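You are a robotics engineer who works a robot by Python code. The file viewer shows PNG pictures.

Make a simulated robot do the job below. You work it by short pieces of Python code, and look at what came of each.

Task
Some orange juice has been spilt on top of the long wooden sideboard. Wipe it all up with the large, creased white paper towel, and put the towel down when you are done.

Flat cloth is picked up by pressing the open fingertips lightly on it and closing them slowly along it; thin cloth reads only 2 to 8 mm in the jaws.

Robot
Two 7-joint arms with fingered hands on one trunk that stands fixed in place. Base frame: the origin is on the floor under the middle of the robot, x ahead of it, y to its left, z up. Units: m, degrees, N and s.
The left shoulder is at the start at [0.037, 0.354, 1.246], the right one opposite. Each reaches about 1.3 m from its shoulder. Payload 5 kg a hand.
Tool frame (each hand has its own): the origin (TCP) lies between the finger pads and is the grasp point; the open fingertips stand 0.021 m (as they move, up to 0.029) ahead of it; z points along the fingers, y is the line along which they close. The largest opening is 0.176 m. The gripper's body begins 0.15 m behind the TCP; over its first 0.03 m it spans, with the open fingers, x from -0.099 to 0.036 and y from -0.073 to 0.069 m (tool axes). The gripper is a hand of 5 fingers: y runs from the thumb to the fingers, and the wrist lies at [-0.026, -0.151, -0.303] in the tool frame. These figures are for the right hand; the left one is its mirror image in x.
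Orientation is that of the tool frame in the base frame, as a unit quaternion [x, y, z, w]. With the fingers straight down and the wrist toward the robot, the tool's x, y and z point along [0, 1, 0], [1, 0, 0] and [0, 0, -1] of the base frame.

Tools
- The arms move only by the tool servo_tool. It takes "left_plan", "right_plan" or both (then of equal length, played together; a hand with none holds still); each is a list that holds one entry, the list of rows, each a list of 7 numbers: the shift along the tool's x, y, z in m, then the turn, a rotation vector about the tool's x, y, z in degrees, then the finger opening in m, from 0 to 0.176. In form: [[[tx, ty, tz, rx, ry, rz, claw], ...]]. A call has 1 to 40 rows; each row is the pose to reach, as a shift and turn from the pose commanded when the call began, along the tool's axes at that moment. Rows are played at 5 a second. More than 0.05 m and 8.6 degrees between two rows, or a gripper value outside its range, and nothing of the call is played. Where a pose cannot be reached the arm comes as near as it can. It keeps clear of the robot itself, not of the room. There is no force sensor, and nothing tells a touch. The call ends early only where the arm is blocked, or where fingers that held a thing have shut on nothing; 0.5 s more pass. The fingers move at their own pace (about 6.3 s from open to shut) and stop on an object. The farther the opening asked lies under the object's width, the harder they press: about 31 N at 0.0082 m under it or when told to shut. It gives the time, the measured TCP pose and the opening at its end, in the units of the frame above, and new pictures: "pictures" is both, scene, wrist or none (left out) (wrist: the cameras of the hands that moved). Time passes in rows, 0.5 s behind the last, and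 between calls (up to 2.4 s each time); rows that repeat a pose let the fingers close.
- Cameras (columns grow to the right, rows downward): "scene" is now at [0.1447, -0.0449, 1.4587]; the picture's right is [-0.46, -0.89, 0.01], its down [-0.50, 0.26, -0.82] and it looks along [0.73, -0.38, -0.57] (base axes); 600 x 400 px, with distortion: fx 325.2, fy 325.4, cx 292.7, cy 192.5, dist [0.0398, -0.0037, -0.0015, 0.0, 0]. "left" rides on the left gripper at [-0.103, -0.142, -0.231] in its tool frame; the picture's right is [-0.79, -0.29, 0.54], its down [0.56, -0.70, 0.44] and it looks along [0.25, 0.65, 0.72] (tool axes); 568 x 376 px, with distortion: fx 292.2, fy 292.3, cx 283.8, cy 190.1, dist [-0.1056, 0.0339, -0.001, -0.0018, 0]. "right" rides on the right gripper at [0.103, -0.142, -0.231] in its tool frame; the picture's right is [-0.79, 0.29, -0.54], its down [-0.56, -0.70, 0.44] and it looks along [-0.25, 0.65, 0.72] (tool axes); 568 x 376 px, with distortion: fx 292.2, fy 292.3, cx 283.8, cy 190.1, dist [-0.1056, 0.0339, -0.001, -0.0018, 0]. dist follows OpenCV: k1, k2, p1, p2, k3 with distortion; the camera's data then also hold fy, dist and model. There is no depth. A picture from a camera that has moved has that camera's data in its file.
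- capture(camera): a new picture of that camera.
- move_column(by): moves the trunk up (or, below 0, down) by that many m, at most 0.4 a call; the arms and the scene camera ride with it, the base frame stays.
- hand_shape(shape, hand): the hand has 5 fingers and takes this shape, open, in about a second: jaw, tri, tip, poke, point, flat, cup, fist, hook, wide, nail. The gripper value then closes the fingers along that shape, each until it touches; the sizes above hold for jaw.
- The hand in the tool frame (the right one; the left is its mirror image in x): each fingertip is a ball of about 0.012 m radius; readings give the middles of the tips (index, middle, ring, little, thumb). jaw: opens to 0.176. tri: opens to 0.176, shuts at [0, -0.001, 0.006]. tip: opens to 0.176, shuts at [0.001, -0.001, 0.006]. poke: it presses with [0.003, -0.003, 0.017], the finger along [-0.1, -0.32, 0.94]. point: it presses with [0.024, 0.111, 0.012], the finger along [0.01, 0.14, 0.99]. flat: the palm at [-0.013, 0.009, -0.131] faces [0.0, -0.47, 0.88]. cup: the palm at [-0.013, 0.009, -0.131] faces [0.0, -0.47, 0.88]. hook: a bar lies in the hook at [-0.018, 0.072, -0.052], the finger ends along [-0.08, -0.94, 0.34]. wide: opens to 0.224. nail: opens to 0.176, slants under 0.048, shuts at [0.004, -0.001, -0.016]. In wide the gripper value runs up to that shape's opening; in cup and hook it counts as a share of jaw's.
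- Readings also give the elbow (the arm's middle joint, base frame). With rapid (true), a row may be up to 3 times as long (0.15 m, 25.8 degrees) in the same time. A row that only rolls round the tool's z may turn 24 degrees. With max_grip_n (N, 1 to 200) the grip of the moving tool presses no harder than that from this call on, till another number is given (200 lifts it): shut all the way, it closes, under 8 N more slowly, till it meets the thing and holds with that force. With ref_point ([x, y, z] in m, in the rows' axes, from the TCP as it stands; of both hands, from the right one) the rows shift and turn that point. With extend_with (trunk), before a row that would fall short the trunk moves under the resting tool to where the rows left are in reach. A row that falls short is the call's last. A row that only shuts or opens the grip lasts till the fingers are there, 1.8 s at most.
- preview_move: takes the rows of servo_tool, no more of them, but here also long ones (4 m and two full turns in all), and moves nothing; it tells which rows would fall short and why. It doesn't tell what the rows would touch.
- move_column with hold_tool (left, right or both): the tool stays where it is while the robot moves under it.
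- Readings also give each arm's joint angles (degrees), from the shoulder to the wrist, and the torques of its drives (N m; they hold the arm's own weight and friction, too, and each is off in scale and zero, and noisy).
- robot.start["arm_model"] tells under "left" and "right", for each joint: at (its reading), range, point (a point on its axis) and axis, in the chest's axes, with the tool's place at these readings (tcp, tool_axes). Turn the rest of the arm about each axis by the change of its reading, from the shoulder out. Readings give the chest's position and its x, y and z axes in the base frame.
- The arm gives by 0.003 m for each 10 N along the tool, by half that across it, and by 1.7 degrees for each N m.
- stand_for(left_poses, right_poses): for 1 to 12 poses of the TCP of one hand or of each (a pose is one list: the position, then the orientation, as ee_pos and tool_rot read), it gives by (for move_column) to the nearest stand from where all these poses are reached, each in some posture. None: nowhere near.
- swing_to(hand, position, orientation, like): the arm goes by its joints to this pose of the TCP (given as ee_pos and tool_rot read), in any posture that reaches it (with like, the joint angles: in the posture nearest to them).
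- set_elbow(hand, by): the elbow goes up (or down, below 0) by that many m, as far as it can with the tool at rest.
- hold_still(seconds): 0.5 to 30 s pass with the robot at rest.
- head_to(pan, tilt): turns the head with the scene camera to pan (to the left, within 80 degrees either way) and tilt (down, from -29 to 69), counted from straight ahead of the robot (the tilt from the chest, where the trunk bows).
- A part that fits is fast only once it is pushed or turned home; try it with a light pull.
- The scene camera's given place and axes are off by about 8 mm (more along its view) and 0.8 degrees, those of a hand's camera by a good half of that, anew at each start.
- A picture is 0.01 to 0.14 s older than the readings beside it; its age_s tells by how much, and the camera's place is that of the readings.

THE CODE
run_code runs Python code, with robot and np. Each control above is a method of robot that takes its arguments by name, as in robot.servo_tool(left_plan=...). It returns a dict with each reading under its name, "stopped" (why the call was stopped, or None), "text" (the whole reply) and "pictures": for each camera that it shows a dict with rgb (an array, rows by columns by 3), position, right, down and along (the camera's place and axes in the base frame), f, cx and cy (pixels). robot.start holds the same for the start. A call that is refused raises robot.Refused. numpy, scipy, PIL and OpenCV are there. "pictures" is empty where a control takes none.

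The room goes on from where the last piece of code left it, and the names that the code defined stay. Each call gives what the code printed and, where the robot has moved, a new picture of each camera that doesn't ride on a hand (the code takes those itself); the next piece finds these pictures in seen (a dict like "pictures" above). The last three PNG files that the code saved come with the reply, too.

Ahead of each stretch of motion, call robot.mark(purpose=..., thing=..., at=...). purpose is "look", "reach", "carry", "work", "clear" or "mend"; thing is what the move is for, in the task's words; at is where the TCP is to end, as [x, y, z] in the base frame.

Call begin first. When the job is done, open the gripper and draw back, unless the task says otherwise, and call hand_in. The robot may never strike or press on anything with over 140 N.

Request:
begin()

```text
The code runs in /workdir/runs/start0.
clock: 0.0
left_ee_pos: [0.7501, 0.1421, 0.9123]
left_tool_rot: [0.707, 0.707, 0.0, -0.001]
left_finger_gap: 0.1755
left_shape: jaw
left_fingertips: [[-0.0113, 0.1005, 0.0062], [0.0186, 0.1005, 0.0065], [0.0478, 0.1012, -0.0004], [0.0751, 0.098, -0.0321], [0.0, -0.1006, 0.004]]
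left_joint angles: [40.6, 2.6, -25.3, 115.3, 2.1, -113.3, 26.3]
left_joint torques: [59.79, -1.35, 6.85, 20.89, -1.8, 6.84, -0.16]
left_elbow: [0.3647, 0.3617, 0.8693]
right_ee_pos: [0.6578, -0.4308, 0.9904]
right_tool_rot: [0.707, 0.707, -0.001, -0.001]
right_finger_gap: 0.1756
right_shape: jaw
right_fingertips: [[0.0112, 0.1, 0.006], [-0.019, 0.0992, 0.0068], [-0.0477, 0.1011, -0.0002], [-0.074, 0.0973, -0.0314], [-0.0001, -0.1015, 0.0038]]
right_joint angles: [45.9, 58.4, -24.5, 130.9, 54.1, -97.4, 46.6]
right_joint torques: [42.15, 22.2, 31.9, 9.67, -3.4, 3.76, -0.38]
right_elbow: [0.246, -0.7707, 1.0646]
trunk travel left (down, up): [-0.405, 0.396]
chest position: [0.035, -0.0002, 1.247]
chest axes: [[0.9967, -0.0002, -0.0816], [0.0002, 1.0, 0.0], [0.0816, -0.0001, 0.9967]]
head pan, tilt: [-27.4, 33.7]
at 0 s; pictures: scene
```

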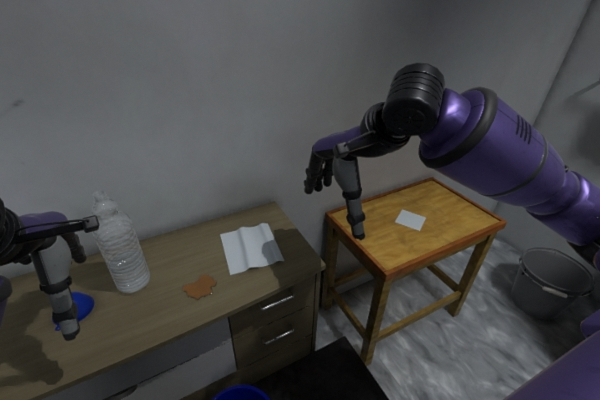

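```python
from PIL import Image
import cv2, json
print(robot.start.keys())
print(robot.start['arm_model'])
P={}
for c in ['scene','left','right']:
    r=robot.capture(camera=c)
    p=r['pictures'][c]; P[c]=p
    print(c,{k:v for k,v in p.items() if k!='rgb'})
    im=Image.fromarray(p['rgb']); im.resize((im.width*2,im.height*2),Image.LANCZOS).save(f'{c}0.png')
print(r['text'])
```

```text
dict_keys(['stopped', 'text', 'clock', 'left_ee_pos', 'left_tool_rot', 'left_finger_gap', 'left_shape', 'left_fingertips', 'left_joint angles', 'left_joint torques', 'left_elbow', 'right_ee_pos', 'right_tool_rot', 'right_finger_gap', 'right_shape', 'right_fingertips', 'right_joint angles', 'right_joint torques', 'right_elbow', 'trunk travel left (down, up)', 'chest position', 'chest axes', 'head pan, tilt', 'pictures', 'arm_model'])
{'left': {'at': [40.59, 2.57, -25.34, 115.34, 2.08, -113.29, 26.25], 'range': [[-66.0, 170.0], [-23.0, 147.0], [-147.0, 147.0], [2.0, 144.0], [-164.0, 164.0], [-115.0, 115.0], [-172.0, 172.0]], 'point': [[0.0021, 0.2684, -0.0006], [0.0021, 0.3542, -0.0006], [0.1011, 0.3609, -0.1128], [0.3574, 0.3609, -0.3531], [0.4405, 0.2958, -0.2438], [0.5474, 0.1687, 0.0219], [0.5845, 0.1687, -0.0187]], 'axis': [[0.0, -1.0, 0.0], [0.75, 0.0, 0.6615], [-0.6608, -0.0449, 0.7492], [-0.2942, -0.9029, -0.3135], [-0.3412, 0.4056, -0.848], [-0.3264, -0.8971, -0.2978], [-0.6747, 0.0005, 0.738]], 'slides': [False, False, False, False, False, False, False], 'tcp': [0.7261, 0.1423, -0.2651], 'tool_axes': [[0.0, 1.0, -0.0007], [0.9955, 0.0001, 0.0947], [0.0947, -0.0007, -0.9955]]}, 'right': {'at': [45.93, 58.37, -24.54, 130.88, 54.08, -97.38, 46.61], 'range': [[-66.0, 170.0], [-23.0, 147.0], [-147.0, 147.0], [2.0, 144.0], [-164.0, 164.0], [-115.0, 115.0], [-172.0, 172.0]], 'point': [[0.0021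, -0.2683, -0.0005], [0.0021, -0.3541, -0.0005], [0.0593, -0.4816, -0.0544], [0.2252, -0.7711, -0.1645], [0.3183, -0.6831, -0.0828], [0.4487, -0.4568, 0.0904], [0.4858, -0.4569, 0.0498]], 'axis': [[0.0, -1.0, 0.0], [-0.6852, 0.0, -0.7284], [0.382, -0.8515, -0.3593], [-0.2795, -0.477, 0.8332], [0.4159, 0.722, 0.5529], [0.5368, -0.6857, 0.4916], [0.6745, -0.0012, -0.7383]], 'slides': [False, False, False, False, False, False, False], 'tcp': [0.6273, -0.4311, -0.1967], 'tool_axes': [[-0.0005, 1.0, -0.0021], [0.9955, 0.0007, 0.0944], [0.0944, -0.002, -0.9955]]}}
scene {'position': array([ 0.1447, -0.0449,  1.4587]), 'right': array([-0.4602, -0.8878,  0.0066]), 'down': array([-0.5045,  0.2555, -0.8247]), 'along': array([ 0.7305, -0.3829, -0.5655]), 'f': 325.2, 'cx': 292.7, 'cy': 192.5, 'fy': 325.4, 'dist': array([ 0.0398, -0.0037, -0.0015,  0.    ,  0.    ]), 'model': 'radial', 'age_s': 0.027}
left {'position': array([0.6097, 0.0392, 1.1452]), 'right': array([-0.2875, -0.791 , -0.5399]), 'down': array([-0.7032,  0.5571, -0.4418]), 'along': array([ 0.6503,  0.2527, -0.7165]), 'f': 292.2, 'cx': 283.8, 'cy': 190.1, 'fy': 292.3, 'dist': array([-0.1056,  0.0339, -0.001 , -0.0018,  0.    ]), 'model': 'radial', 'age_s': 0.034}
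right {'position': array([ 0.5164, -0.3271,  1.2214]), 'right': array([ 0.2889, -0.7887,  0.5427]), 'down': array([-0.7015, -0.5601, -0.4406]), 'along': array([ 0.6515, -0.2536, -0.7151]), 'f': 292.2, 'cx': 283.8, 'cy': 190.1, 'fy': 292.3, 'dist': array([-0.1056,  0.0339, -0.001 , -0.0018,  0.    ]), 'model': 'radial', 'age_s': 0.043}
taken
at 0 s; pictures: scene0.png, left0.png, right0.png
```

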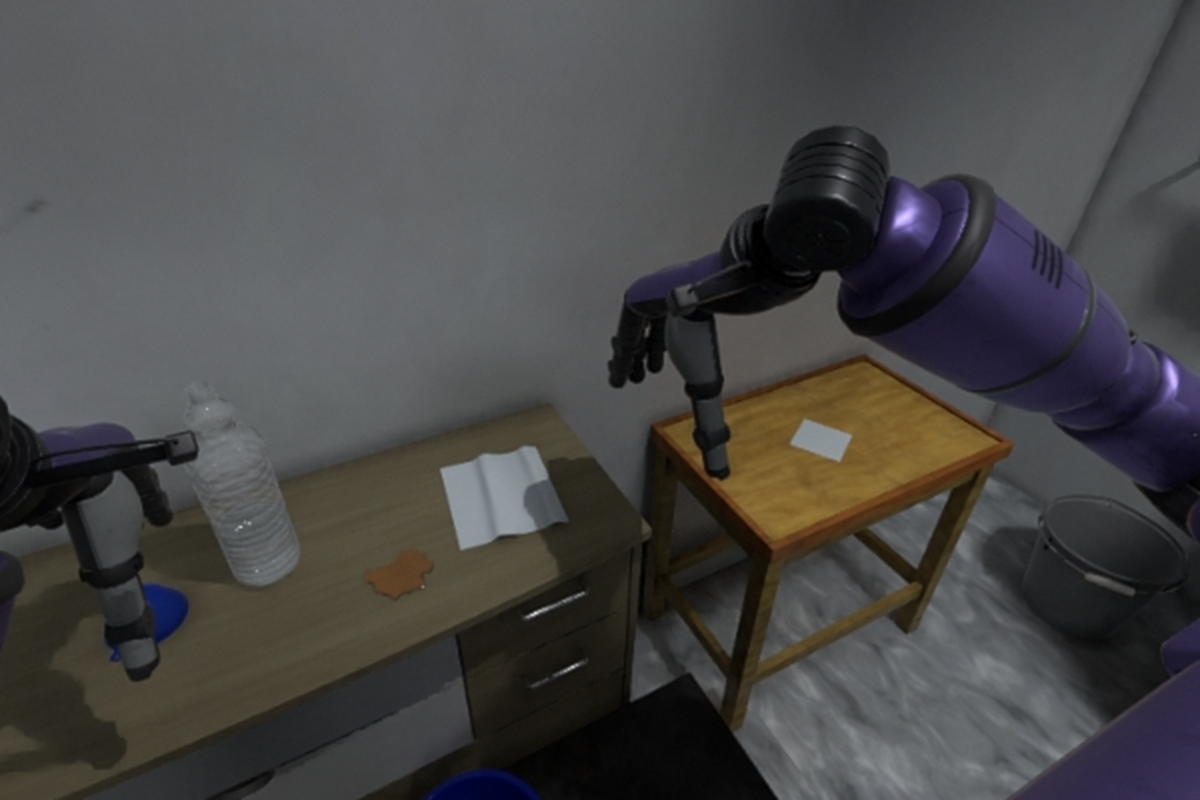

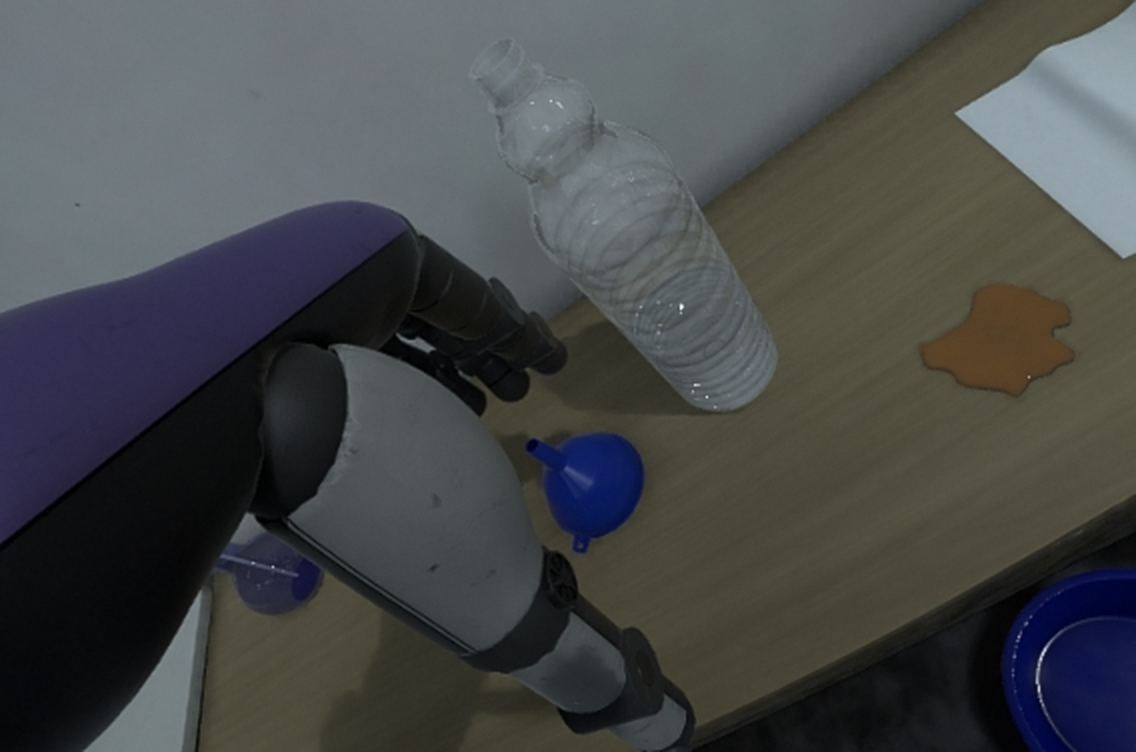

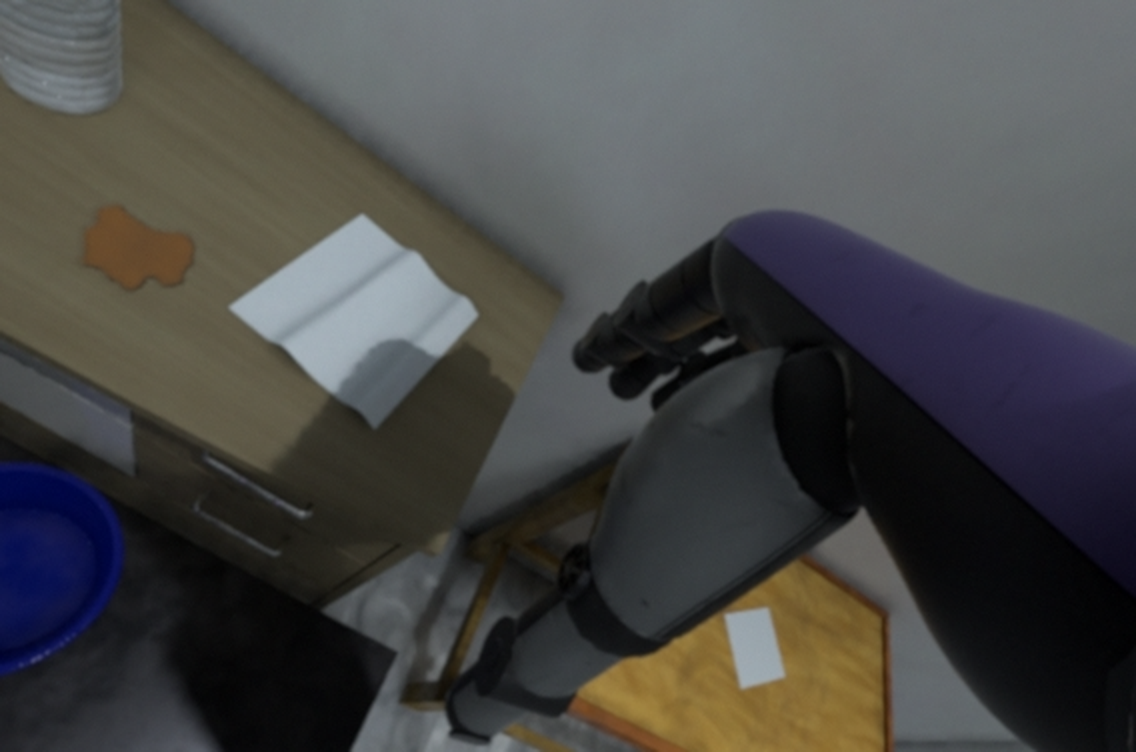

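```python
from scipy.spatial.transform import Rotation as Rot
def ray(p,uv):
    K=np.array([[p['f'],0,p['cx']],[0,p.get('fy',p['f']),p['cy']],[0,0,1]])
    x=cv2.undistortPoints(np.array([[uv]],float),K,np.array(p['dist'],float))[0,0]
    d=p['right']*x[0]+p['down']*x[1]+p['along']
    return np.array(p['position']),d/np.linalg.norm(d)
def tri(obs):
    A=np.zeros((3,3));b=np.zeros(3);rs=[ray(p,uv) for p,uv in obs]
    for o,d in rs:
        M=np.eye(3)-np.outer(d,d);A+=M;b+=M@o
    X=np.linalg.solve(A,b)
    return X,[round(float(np.linalg.norm(np.cross(X-o,d))),4) for o,d in rs]
def onz(p,uv,z):
    o,d=ray(p,uv);return o+d*(z-o[2])/d[2]
def proj(p,X):
    X=np.atleast_2d(X)-p['position']
    Y=np.stack([X@p['right'],X@p['down'],X@p['along']],1)
    K=np.array([[p['f'],0,p['cx']],[0,p.get('fy',p['f']),p['cy']],[0,0,1]])
    return cv2.projectPoints(Y,np.zeros(3),np.zeros(3),K,np.array(p['dist'],float))[0][:,0]
def crop(p,box,s,name,gain=1):
    a=np.clip(p['rgb'].astype(float)*gain,0,255).astype(np.uint8)
    im=Image.fromarray(a).crop(box); im.resize((im.width*s,im.height*s),Image.BICUBIC).save(name)
crop(P['scene'],(170,190,340,320),7,'a.png',1.4)
crop(P['right'],(30,80,290,290),5,'b.png',1.4)
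crop(P['left'],(428,0,568,210),5,'c.png',1.4)
```

```text
at 0 s; pictures: a.png, b.png, c.png
```

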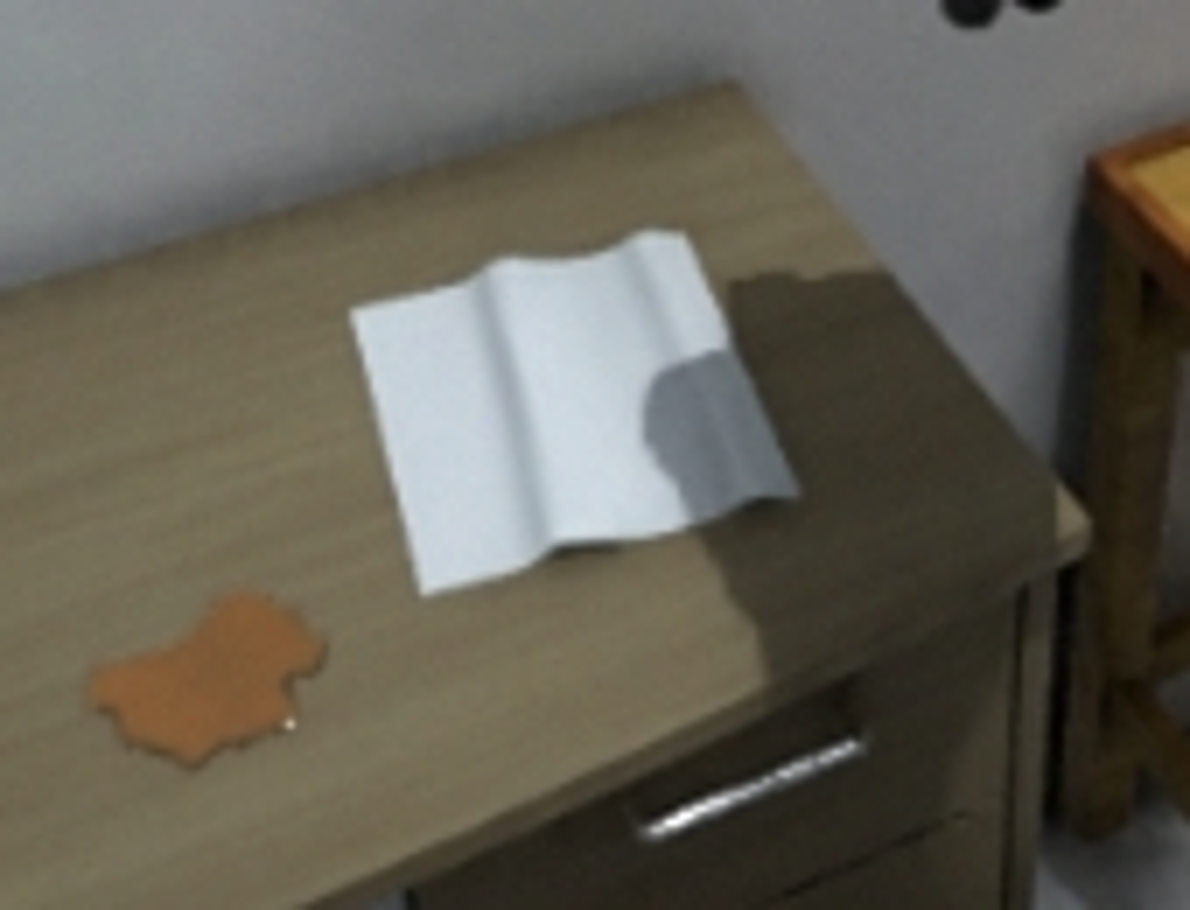

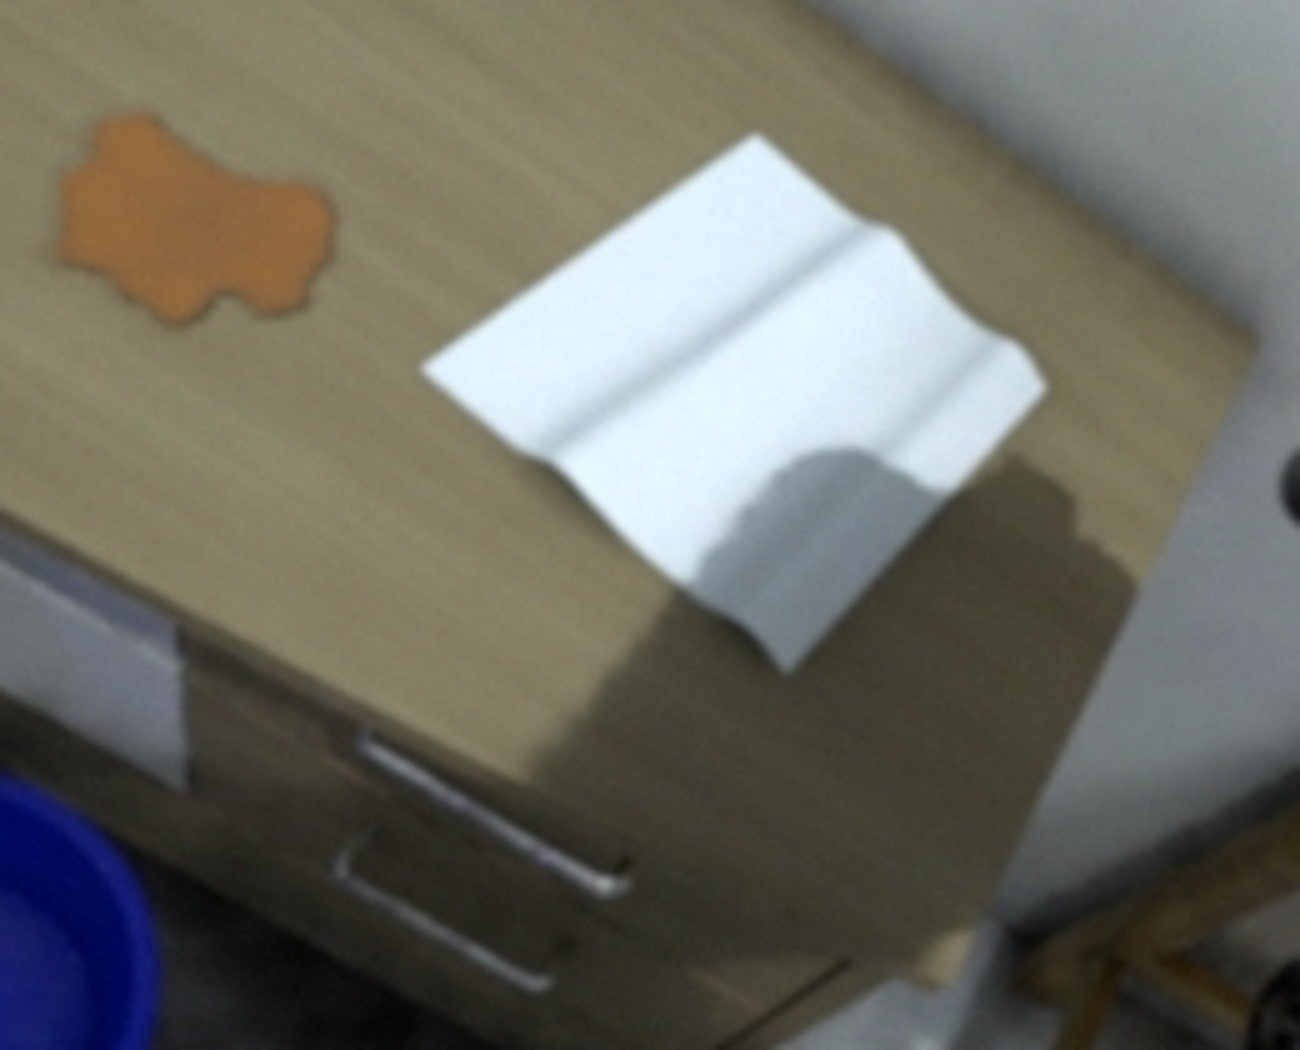

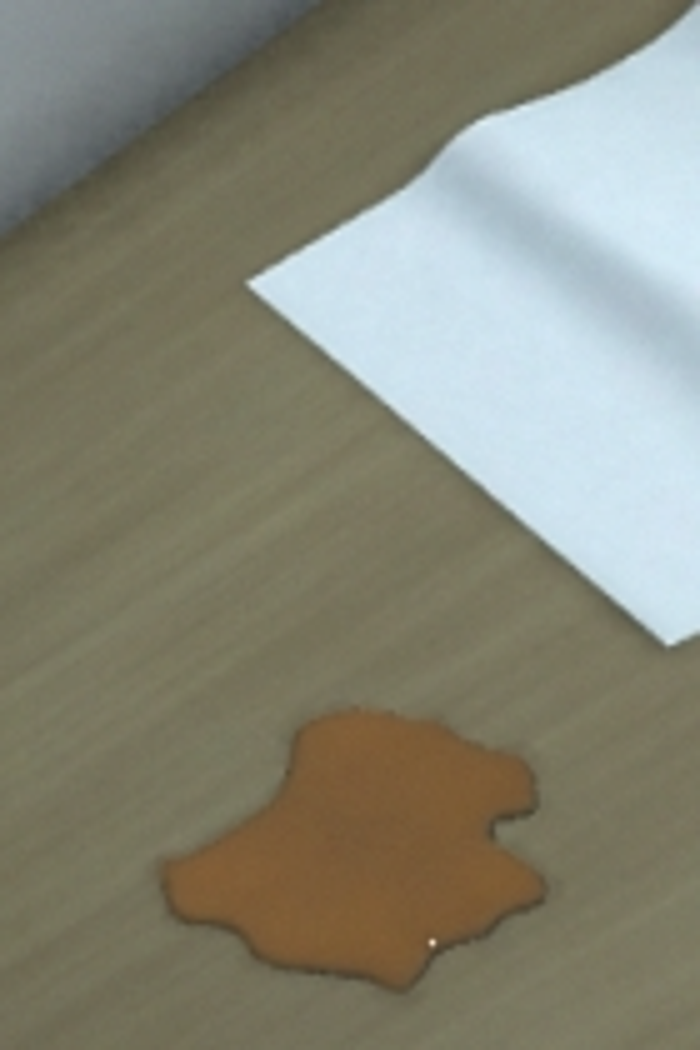

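```python
S=lambda u,v:(P['scene'],(170+u/7-.5,190+v/7-.5))
R=lambda u,v:(P['right'],(30+u/5-.5,80+v/5-.5))
L=lambda u,v:(P['left'],(428+u/5-.5,v/5-.5))
F={'far-left':[S(351,312),R(757,131),L(245,284)],
'near-left':[S(421,597),R(419,369),L(669,648)],
'far-right':[S(684,232),R(1049,385)],
'near-right':[S(801,498),R(787,676)],
'ridge far':[S(503,258),R(886,227),L(482,118)],
'ridge near':[S(558,542),R(550,461)],
'ridge2 far':[S(645,230),R(1015,340)],
'ridge2 near':[S(762,496),R(745,622)],
'notch':[S(290,680),R(226,291),L(490,830)],
'tip near':[S(190,768),R(61,260),L(405,992)],
'tip nearR':[S(292,726),R(177,326),L(547,890)],
'top far corner':[S(737,80),R(1261,335)],
'top near corner':[S(1090,525),R(948,985)],
}
for k,o in F.items():
    X,e=tri(o);print(k,X.round(4),e)
    if len(o)==3:
        for pr in [(0,1),(0,2),(1,2)]:
            X,e=tri([o[i] for i in pr]);print('    ',pr,X.round(4),e)
```

```text
far-left [ 0.9584 -0.2101  0.7559] [0.0085, 0.0062, 0.0041]
     (0, 1) [ 0.9818 -0.2077  0.7334] [0.0048, 0.0048]
     (0, 2) [ 0.9417 -0.2027  0.7683] [0.0048, 0.0048]
     (1, 2) [ 0.9579 -0.2128  0.7608] [0.0027, 0.0027]
near-left [ 0.7811 -0.1857  0.7533] [0.0079, 0.0052, 0.0049]
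     (0, 1) [ 0.797  -0.182   0.7314] [0.0021, 0.0021]
     (0, 2) [ 0.7723 -0.1807  0.7624] [0.0052, 0.0052]
     (1, 2) [ 0.7806 -0.1888  0.7588] [0.0024, 0.0024]
far-right [ 0.9655 -0.3732  0.7299] [0.003, 0.003]
near-right [ 0.7774 -0.3473  0.7269] [0.001, 0.001]
ridge far [ 0.9401 -0.2772  0.7748] [0.0068, 0.005, 0.0028]
     (0, 1) [ 0.9597 -0.2778  0.7556] [0.0041, 0.0041]
     (0, 2) [ 0.9305 -0.2718  0.7809] [0.004, 0.004]
     (1, 2) [ 0.9403 -0.2789  0.7786] [0.0019, 0.0019]
ridge near [ 0.787  -0.2389  0.7453] [0.0022, 0.0022]
ridge2 far [ 0.9579 -0.3492  0.7472] [0.0042, 0.0042]
ridge2 near [ 0.7759 -0.3256  0.7421] [0.0037, 0.0037]
notch [ 0.767  -0.1265  0.7507] [0.0066, 0.0052, 0.0043]
     (0, 1) [ 0.7778 -0.122   0.7355] [0.0032, 0.0032]
     (0, 2) [ 0.7611 -0.1246  0.7553] [0.0046, 0.0046]
     (1, 2) [ 0.7664 -0.1291  0.757 ] [0.0026, 0.0026]
tip near [ 0.7465 -0.0846  0.7463] [0.0073, 0.0057, 0.0055]
     (0, 1) [ 0.7589 -0.0781  0.729 ] [0.0022, 0.0022]
     (0, 2) [ 0.7381 -0.0819  0.7555] [0.0051, 0.0051]
     (1, 2) [ 0.7456 -0.0886  0.7527] [0.0035, 0.0035]
tip nearR [ 0.7478 -0.1236  0.7484] [0.0084, 0.0058, 0.0057]
     (0, 1) [ 0.7614 -0.1175  0.7282] [0.0028, 0.0028]
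     (0, 2) [ 0.74   -0.1205  0.7563] [0.0061, 0.0061]
     (1, 2) [ 0.7471 -0.1274  0.7557] [0.0029, 0.0029]
top far corner [ 1.0713 -0.4502  0.7333] [0.0059, 0.0059]
top near corner [ 0.7098 -0.4535  0.7225] [0.0006, 0.0006]
at 0 s; pictures: none, as the robot has not moved
```

```python
robot.mark(purpose='look',thing='orange juice on the long wooden sideboard',at=[0.658,-0.431,0.990])
r=robot.head_to(pan=0,tilt=42)
print(r['text'])
P['scene1']=r['pictures']['scene']
print({k:v for k,v in P['scene1'].items() if k!='rgb'})
crop(P['scene1'],(0,0,600,400),2,'a.png',1.4)
```

```text
clock: 1.3
left_ee_pos: [0.7497, 0.1422, 0.9118]
left_tool_rot: [0.707, 0.707, 0.0, -0.001]
left_finger_gap: 0.1755
left_shape: jaw
left_fingertips: [[-0.0113, 0.1005, 0.0062], [0.0186, 0.1005, 0.0065], [0.0478, 0.1012, -0.0004], [0.0751, 0.098, -0.0321], [0.0, -0.1006, 0.004]]
left_joint angles: [40.6, 2.6, -25.3, 115.3, 2.1, -113.3, 26.3]
left_joint torques: [59.92, -1.4, 7.64, 21.34, -1.74, 6.81, -0.2]
left_elbow: [0.3618, 0.3618, 0.8668]
right_ee_pos: [0.6576, -0.4311, 0.9903]
right_tool_rot: [0.707, 0.707, -0.001, -0.002]
right_finger_gap: 0.1756
right_shape: jaw
right_fingertips: [[0.0112, 0.1, 0.006], [-0.019, 0.0992, 0.0068], [-0.0477, 0.1011, -0.0002], [-0.074, 0.0973, -0.0314], [-0.0001, -0.1015, 0.0038]]
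right_joint angles: [46.0, 58.4, -24.6, 130.8, 54.1, -97.4, 46.6]
right_joint torques: [43.75, 21.51, 33.41, 7.49, -3.47, 3.72, -0.15]
right_elbow: [0.246, -0.7707, 1.0646]
trunk travel left (down, up): [-0.405, 0.396]
chest position: [0.0348, -0.0002, 1.247]
chest axes: [[0.9967, -0.0002, -0.0817], [0.0002, 1.0, 0.0001], [0.0817, -0.0001, 0.9967]]
head pan, tilt: [0.0, 42.0]
{'position': array([ 1.4930e-01, -1.0000e-04,  1.4451e+00]), 'right': array([ 0.e+00, -1.e+00, -1.e-04]), 'down': array([-0.6791,  0.    , -0.734 ]), 'along': array([ 7.340e-01,  1.000e-04, -6.791e-01]), 'f': 325.2, 'cx': 292.7, 'cy': 192.5, 'fy': 325.4, 'dist': array([ 0.0398, -0.0037, -0.0015,  0.    ,  0.    ]), 'model': 'radial', 'age_s': 0.02}
at 1 s; pictures: scene, a.png
```

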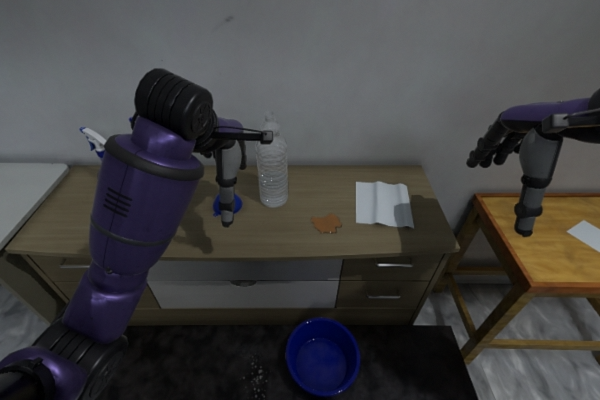

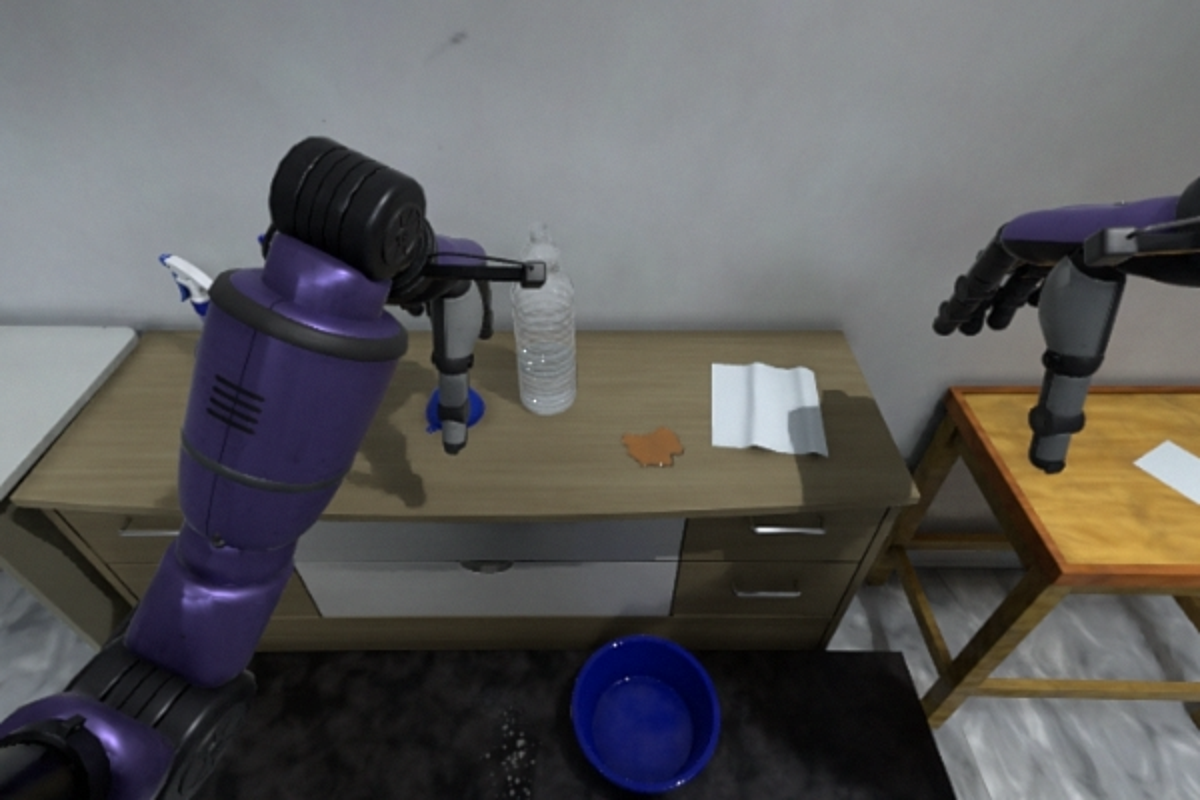

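```python
def avgcap(c,n=6):
    ps=[robot.capture(camera=c)['pictures'][c] for i in range(n)]
    p=dict(ps[-1]);p['rgb']=np.mean([q['rgb'].astype(float) for q in ps],0).round().astype(np.uint8);return p
P['scene1']=avgcap('scene')
crop(P['scene1'],(300,155,470,265),7,'a.png',1.5)
crop(P['scene1'],(190,100,320,240),7,'b.png',1.7)
crop(P['scene1'],(455,100,585,245),7,'c.png',2)
```

```text
at 1 s; pictures: a.png, b.png, c.png
```

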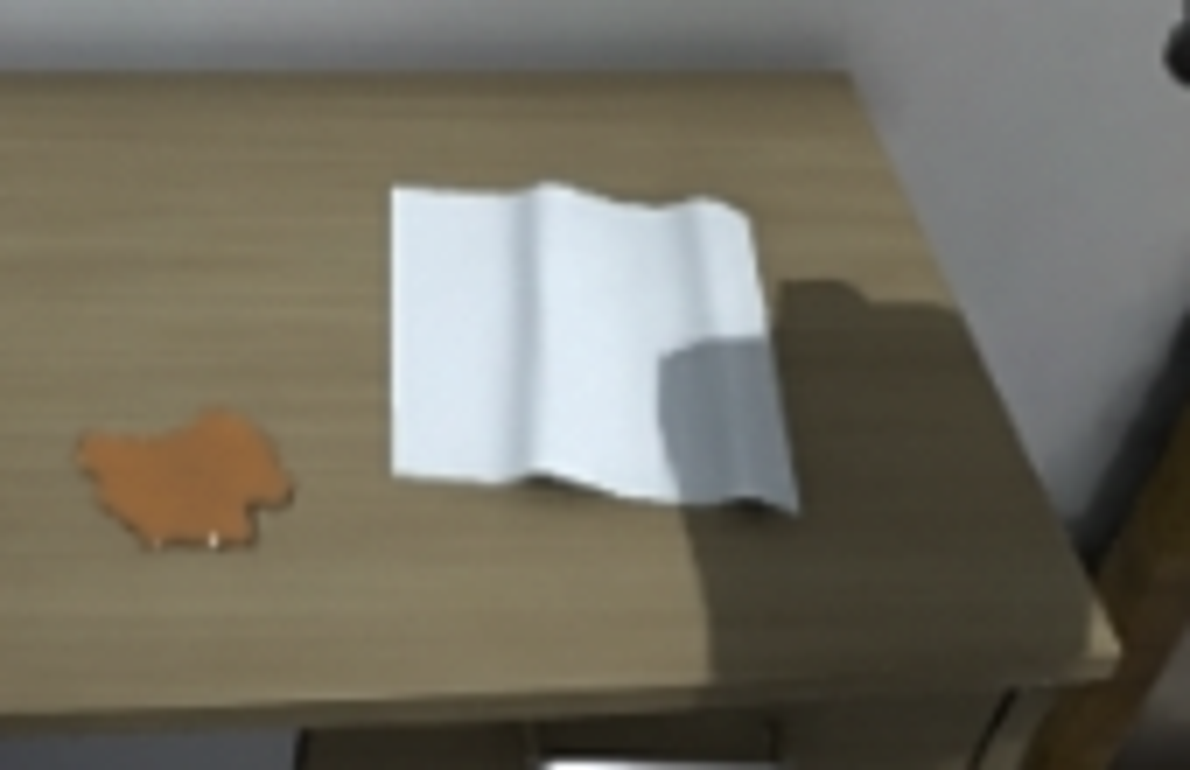

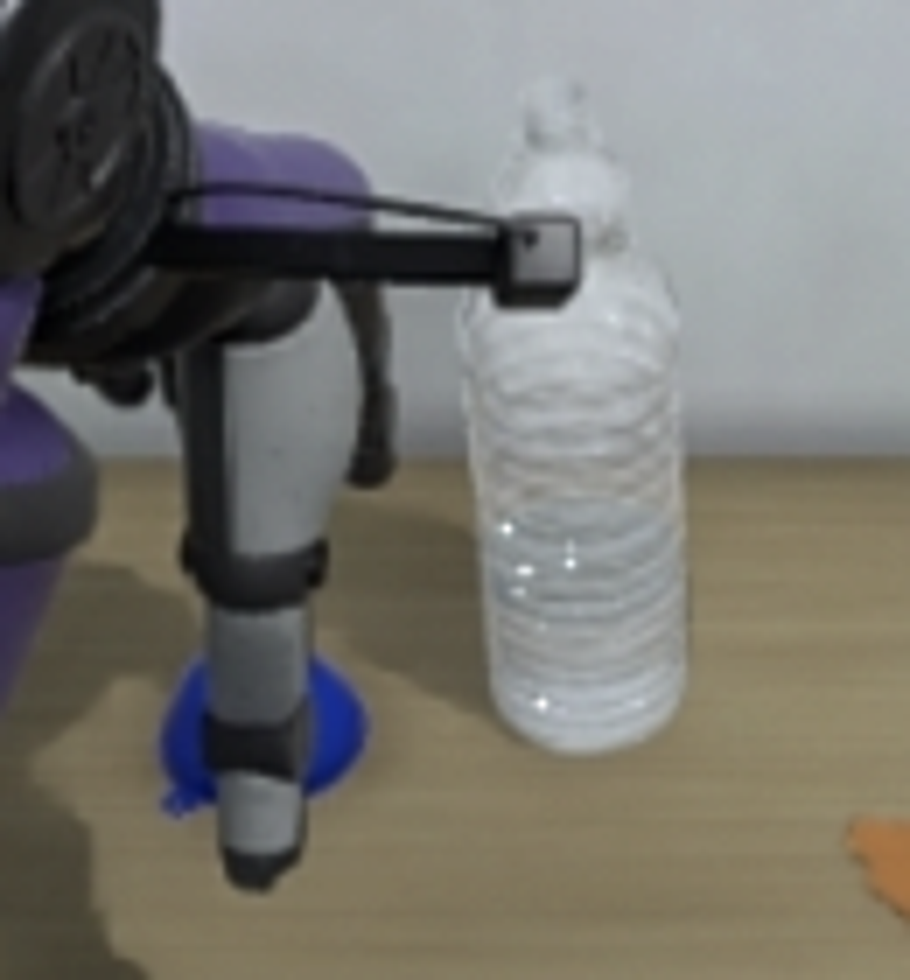

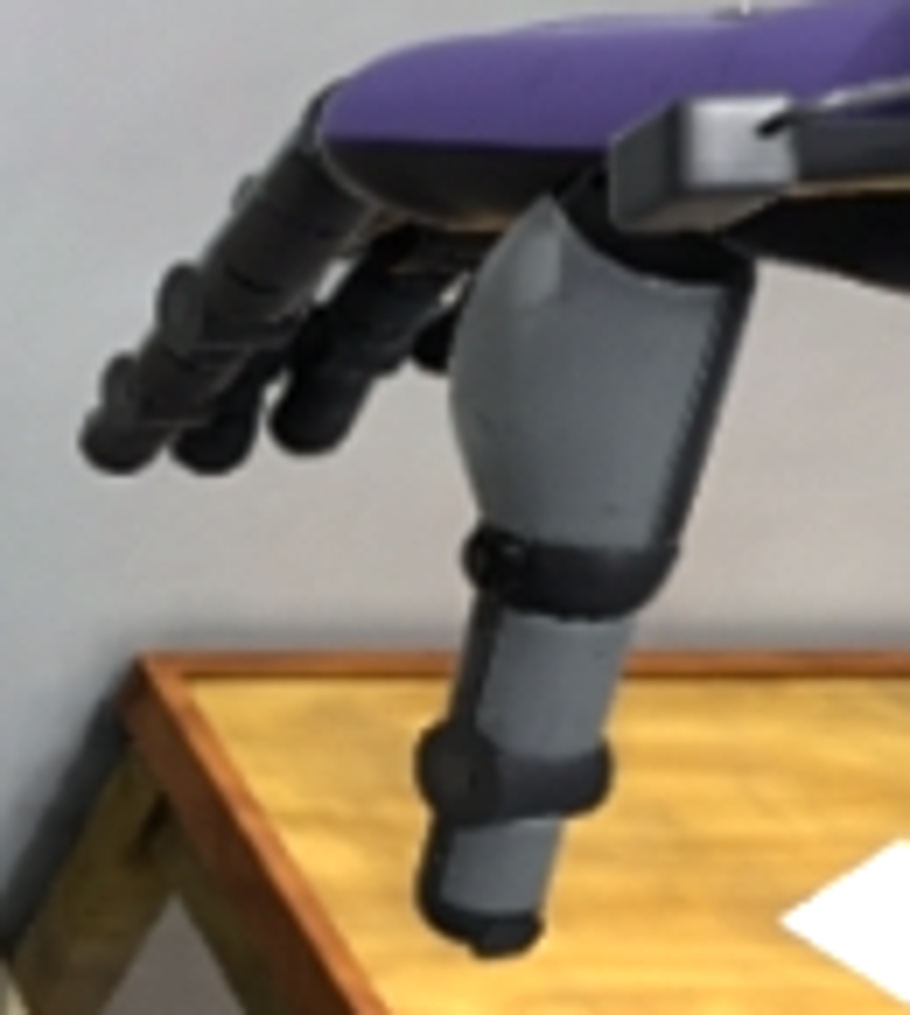

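```python
from PIL import ImageDraw
def tips(r,h):
    return np.array(r[h+'_ee_pos'])+Rot.from_quat(r[h+'_tool_rot']).apply(np.array(r[h+'_fingertips']))
r1=r; r0=robot.start
def overlay(p,X,box,s,name,gain=2,rad=0.012):
    a=np.clip(p['rgb'].astype(float)*gain,0,255).astype(np.uint8)
    im=Image.fromarray(a).crop(box); im=im.resize((im.width*s,im.height*s),Image.BICUBIC)
    d=ImageDraw.Draw(im)
    for x,uv in zip(X,proj(p,X)):
        u,v=(uv[0]-box[0]+.5)*s,(uv[1]-box[1]+.5)*s
        rr=rad*p['f']/((x-p['position'])@p['along'])*s
        d.ellipse([u-rr,v-rr,u+rr,v+rr],outline='red');d.ellipse([u-2,v-2,u+2,v+2],fill='red')
        print(name,round(u),round(v))
    if name: im.save(name)
    return im
P['left1']=avgcap('left');P['right1']=avgcap('right')
overlay(P['scene1'],tips(r1,'right'),(455,100,585,245),7,'a.png')
overlay(P['right1'],tips(r1,'right'),(200,130,400,376),5,'b.png')
overlay(P['left1'],tips(r1,'left'),(180,130,380,376),5,'c.png')
print(proj(P['scene1'],tips(r1,'left'))*7-np.array([190,100])*7+3.5, proj(P['scene1'],P['left1']['position'])*7-np.array([190,100])*7+3.5)
```

```text
a.png 141 424
a.png 235 427
a.png 332 405
a.png 467 332
a.png 508 878
b.png 479 249
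b.png 572 323
b.png 679 370
b.png 845 388
b.png 203 1157
c.png 469 250
c.png 374 319
c.png 267 370
c.png 96 388
c.png 743 1153
[[383.50918599 444.08835173]
 [306.03216326 444.49129278]
 [227.82240017 428.80810425]
 [140.46594918 365.58849298]
 [279.14446321 821.91049198]] [[556.67544207 262.66463048]]
at 1 s; pictures: a.png, b.png, c.png
```

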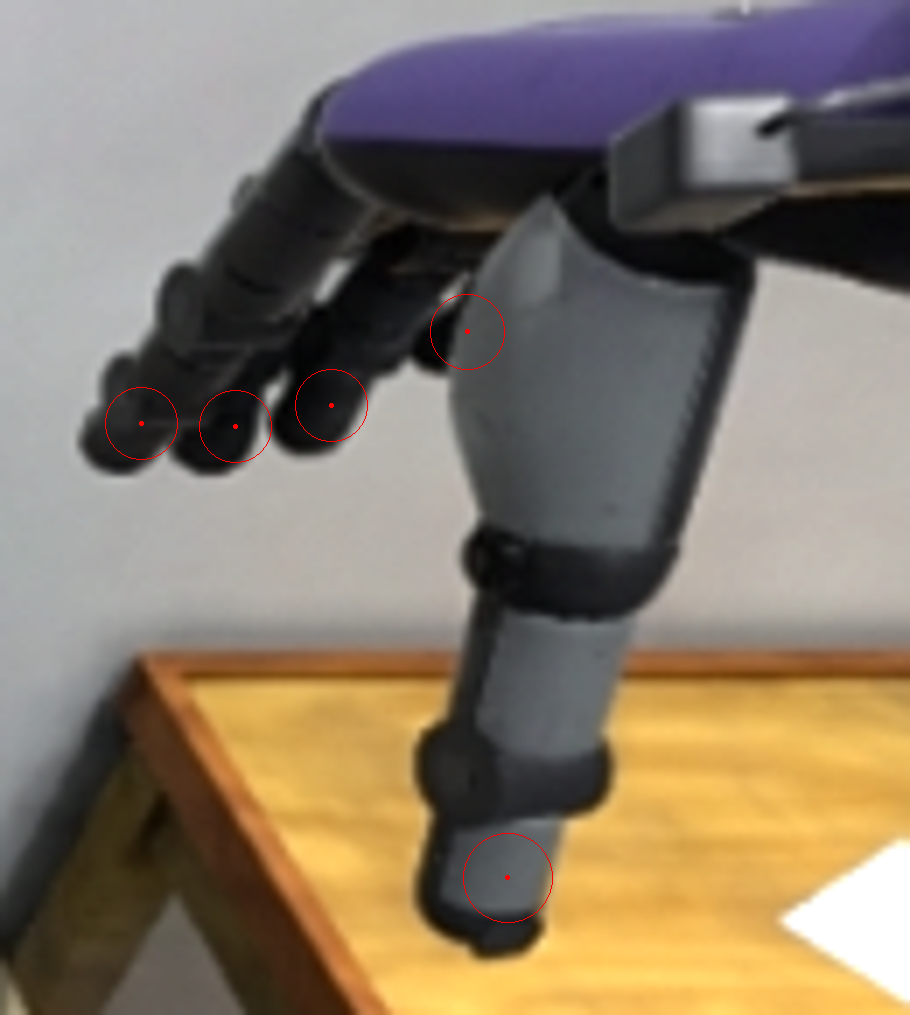

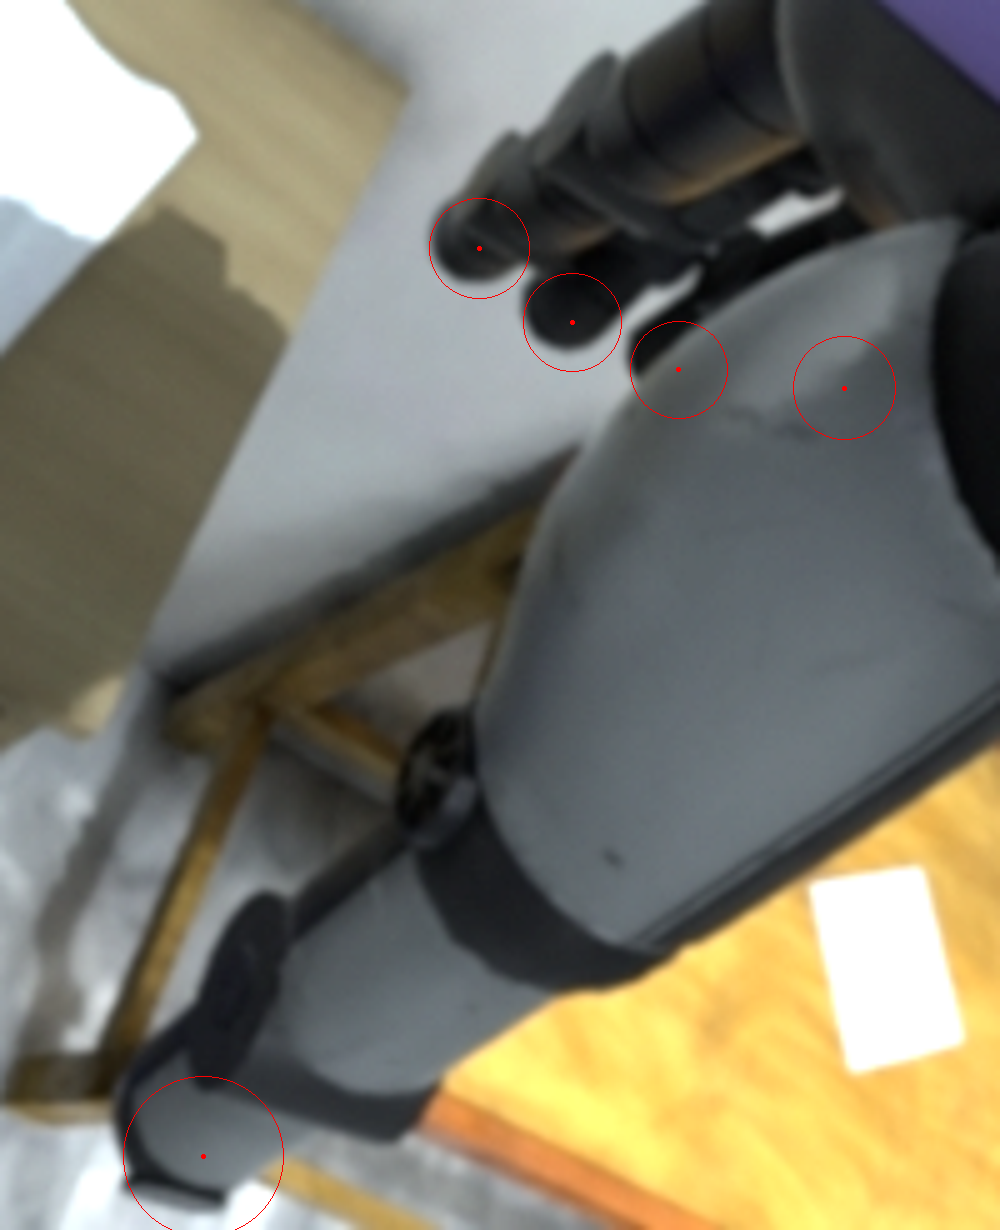

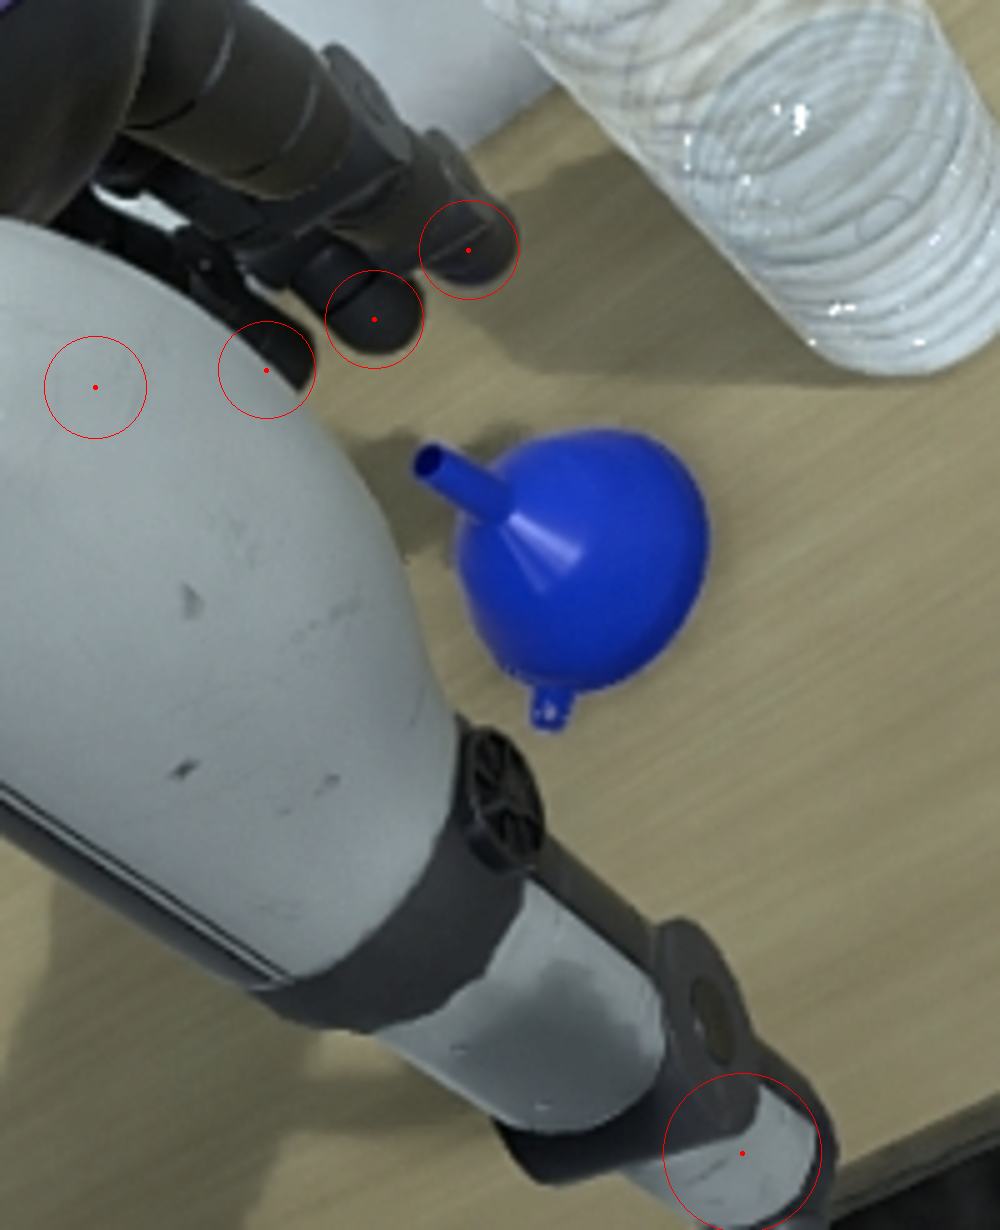

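```python
from scipy.optimize import least_squares
for k in P: P[k]['cam']='scene' if k.startswith('scene') else ('left' if k.startswith('left') else 'right')
def C(key,box,s): return lambda u,v:(P[key],(box[0]+u/s-.5,box[1]+v/s-.5))
S1=C('scene1',(300,155),7); S1b=C('scene1',(190,100),7); S1c=C('scene1',(455,100),7)
R1=C('right1',(200,130),5); L1=C('left1',(180,130),5)
S02=C('scene',(0,0),2); S12=C('scene1',(0,0),2); L02=C('left',(0,0),2); R02=C('right',(0,0),2)
F['far-left'].append(S1(391,186));F['near-left'].append(S1(392,474));F['far-right'].append(S1(749,214));F['near-right'].append(S1(800,517))
F['ridge far'].append(S1(548,183));F['ridge near'].append(S1(543,471));F['ridge2 far'].append(S1(705,198));F['ridge2 near'].append(S1(755,497))
F['notch'].append(S1(250,506));F['top far corner'].append(S1(848,72))
del F['top near corner']
F['funnel tab']=[L1(550,712),S1b(179,803)]
F['bottle top']=[L02(494,60),S1b(553,92)]
F['napA']=[R1(807,884),S02(805,419),S12(1167,440)]
F['napB']=[R1(851,1076),S02(790,443),S12(1133,463)]
F['napC']=[R1(921,864),S02(852,435)]
F['napD']=[R1(967,1042),S02(840,461)]
tr=tips(r1,'right');tl=tips(r1,'left')
K=[(S1c(119,438),tr[0],1),(S1c(211,438),tr[1],1),(S1c(309,419),tr[2],1),(S1b(370,456),tl[0],1),
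   (R1(478,234),tr[0],2),(R1(570,303),tr[1],2),(L1(470,238),tl[0],2),(L1(376,307),tl[1],2)]
flat={'far-left':0.001,'near-left':0.001,'far-right':0.002,'near-right':0.002,'notch':0.001,'tip near':0.001,'tip nearR':0.001,'top far corner':0,'funnel tab':0.002}
cams=['scene','left','right']
def corr(p,E):
    e=E[p['cam']];M=np.stack([p['right'],p['down'],p['along']],1)
    q=dict(p);q['position']=p['position']+M@e[:3]
    M2=M@Rot.from_rotvec(e[3:]).as_matrix();q['right'],q['down'],q['along']=M2.T;return q
def BA(F,K,verbose=True):
    names=list(F);X0=np.array([tri(F[n])[0] for n in names])
    sig=np.array([[.005,.005,.008]+[np.radians(.55)]*3,[.003,.003,.004]+[np.radians(.3)]*3,[.003,.003,.004]+[np.radians(.3)]*3]).ravel()
    def res(x):
        E={c:x[6*i:6*i+6] for i,c in enumerate(cams)};z=x[18];X=x[19:].reshape(-1,3)
        out=list(x[:18]/sig);cc={}
        def g(p):
            if id(p) not in cc: cc[id(p)]=corr(p,E)
            return cc[id(p)]
        for n,Xi in zip(names,X):
            s=1.2 if n.startswith(('ridge','tip','bottle','top')) else .5
            for p,uv in F[n]: out+=list((proj(g(p),Xi)[0]-uv)/s)
            if n in flat: out.append((Xi[2]-z-flat[n])/.001)
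        for (p,uv),Xi,s in K: out+=list((proj(g(p),Xi)[0]-uv)/s)
        return np.array(out)
    s=least_squares(res,np.r_[np.zeros(18),.75,X0.ravel()],loss='soft_l1',f_scale=2,x_scale=.01)
    cov=np.linalg.inv(s.jac.T@s.jac);x=s.x
    E={c:x[6*i:6*i+6] for i,c in enumerate(cams)};X=dict(zip(names,x[19:].reshape(-1,3)))
    print('z',x[18],'+-',cov[18,18]**.5,'cost',s.cost)
    for c in cams: print(c,(E[c][:3]*1000).round(1),np.degrees(E[c][3:]).round(2))
    if verbose:
        for n in names: print(n,X[n].round(4),[round(float(np.linalg.norm(proj(corr(p,E),X[n])[0]-uv)),1) for p,uv in F[n]])
        print([(proj(corr(p,E),Xi)[0]-uv).round(1) for (p,uv),Xi,s in K])
    return E,X,x[18]
E,X,ZT=BA(F,K)
_=BA(F,[],False)
ps=corr(P['scene1'],E)
for n,uv in [('bottle front',S1b(588,755)[1]),('bottle L',S1b(493,690)[1]),('bottle R',S1b(684,690)[1]),('front edge',S1(0,715)[1]),('front edge',S1(400,700)[1]),('corner',S1(1120,655)[1])]: print(n,onz(ps,uv,ZT).round(3))
```

```text
z 0.744800543885265 +- 0.00475773577561893 cost 276.5163650157884
scene [ 14.3 -16.6  -1.8] [-0.63 -0.44  0.23]
left [0.6 0.3 6.3] [-0.2  -0.19 -0.06]
right [-13.6   2.7   0.6] [-0.31  1.06  0.09]
far-left [ 0.9669 -0.2133  0.7459] [0.6, 0.3, 0.2, 0.2]
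near-left [ 0.785  -0.1884  0.7464] [0.6, 0.3, 0.3, 0.2]
far-right [ 0.945 -0.373  0.747] [0.2, 0.3, 0.5]
near-right [ 0.7611 -0.3467  0.7473] [0.4, 0.6, 0.8]
ridge far [ 0.9488 -0.2806  0.7645] [0.5, 0.3, 0.4, 0.5]
ridge near [ 0.7707 -0.2431  0.7659] [0.4, 0.2, 0.6]
ridge2 far [ 0.9383 -0.3491  0.7637] [0.3, 0.4, 0.4]
ridge2 near [ 0.7577 -0.3246  0.7664] [1.1, 1.1, 0.7]
notch [ 0.7703 -0.1282  0.7452] [0.1, 0.2, 0.3, 0.2]
tip near [ 0.7478 -0.087   0.7451] [1.2, 2.4, 1.5]
tip nearR [ 0.7501 -0.126   0.7455] [1.2, 1.0, 0.4]
top far corner [ 1.0547 -0.4499  0.7448] [0.7, 1.0, 0.8]
funnel tab [0.8177 0.2243 0.7469] [0.1, 0.3]
bottle top [0.9062 0.053  1.0334] [0.0, 0.0]
napA [ 0.878  -0.9342  0.6505] [18.9, 0.9, 0.6]
napB [ 0.6563 -0.6543  0.8639] [14.4, 0.3, 8.8]
napC [ 1.6764 -2.2273 -0.4721] [1.4, 1.3]
napD [ 0.777  -0.9171  0.7138] [1.1, 17.7]
[array([-0.3,  0.7]), array([0.1, 1.1]), array([-0.1,  0.7]), array([-0.9,  1.1]), array([ 6.3, -0.9]), array([6.1, 0.2]), array([0.1, 0.9]), array([-0.4,  1.2])]
z 0.7544783689159603 +- 0.004719066679271744 cost 259.0859339578262
scene [ 11.2 -29.5  -3.6] [-1.16 -0.48  0.18]
left [-2.4 -0.8  1.8] [-0.26 -0.36  0.01]
right [-23.2   2.1   1. ] [0.08 1.38 0.61]
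bottle front [0.848 0.052 0.745]
bottle L [0.889 0.096 0.745]
bottle R [0.888 0.011 0.745]
front edge [ 0.667 -0.025  0.745]
front edge [ 0.674 -0.176  0.745]
corner [ 0.695 -0.452  0.745]
at 1 s; pictures: none, as the robot has not moved
```

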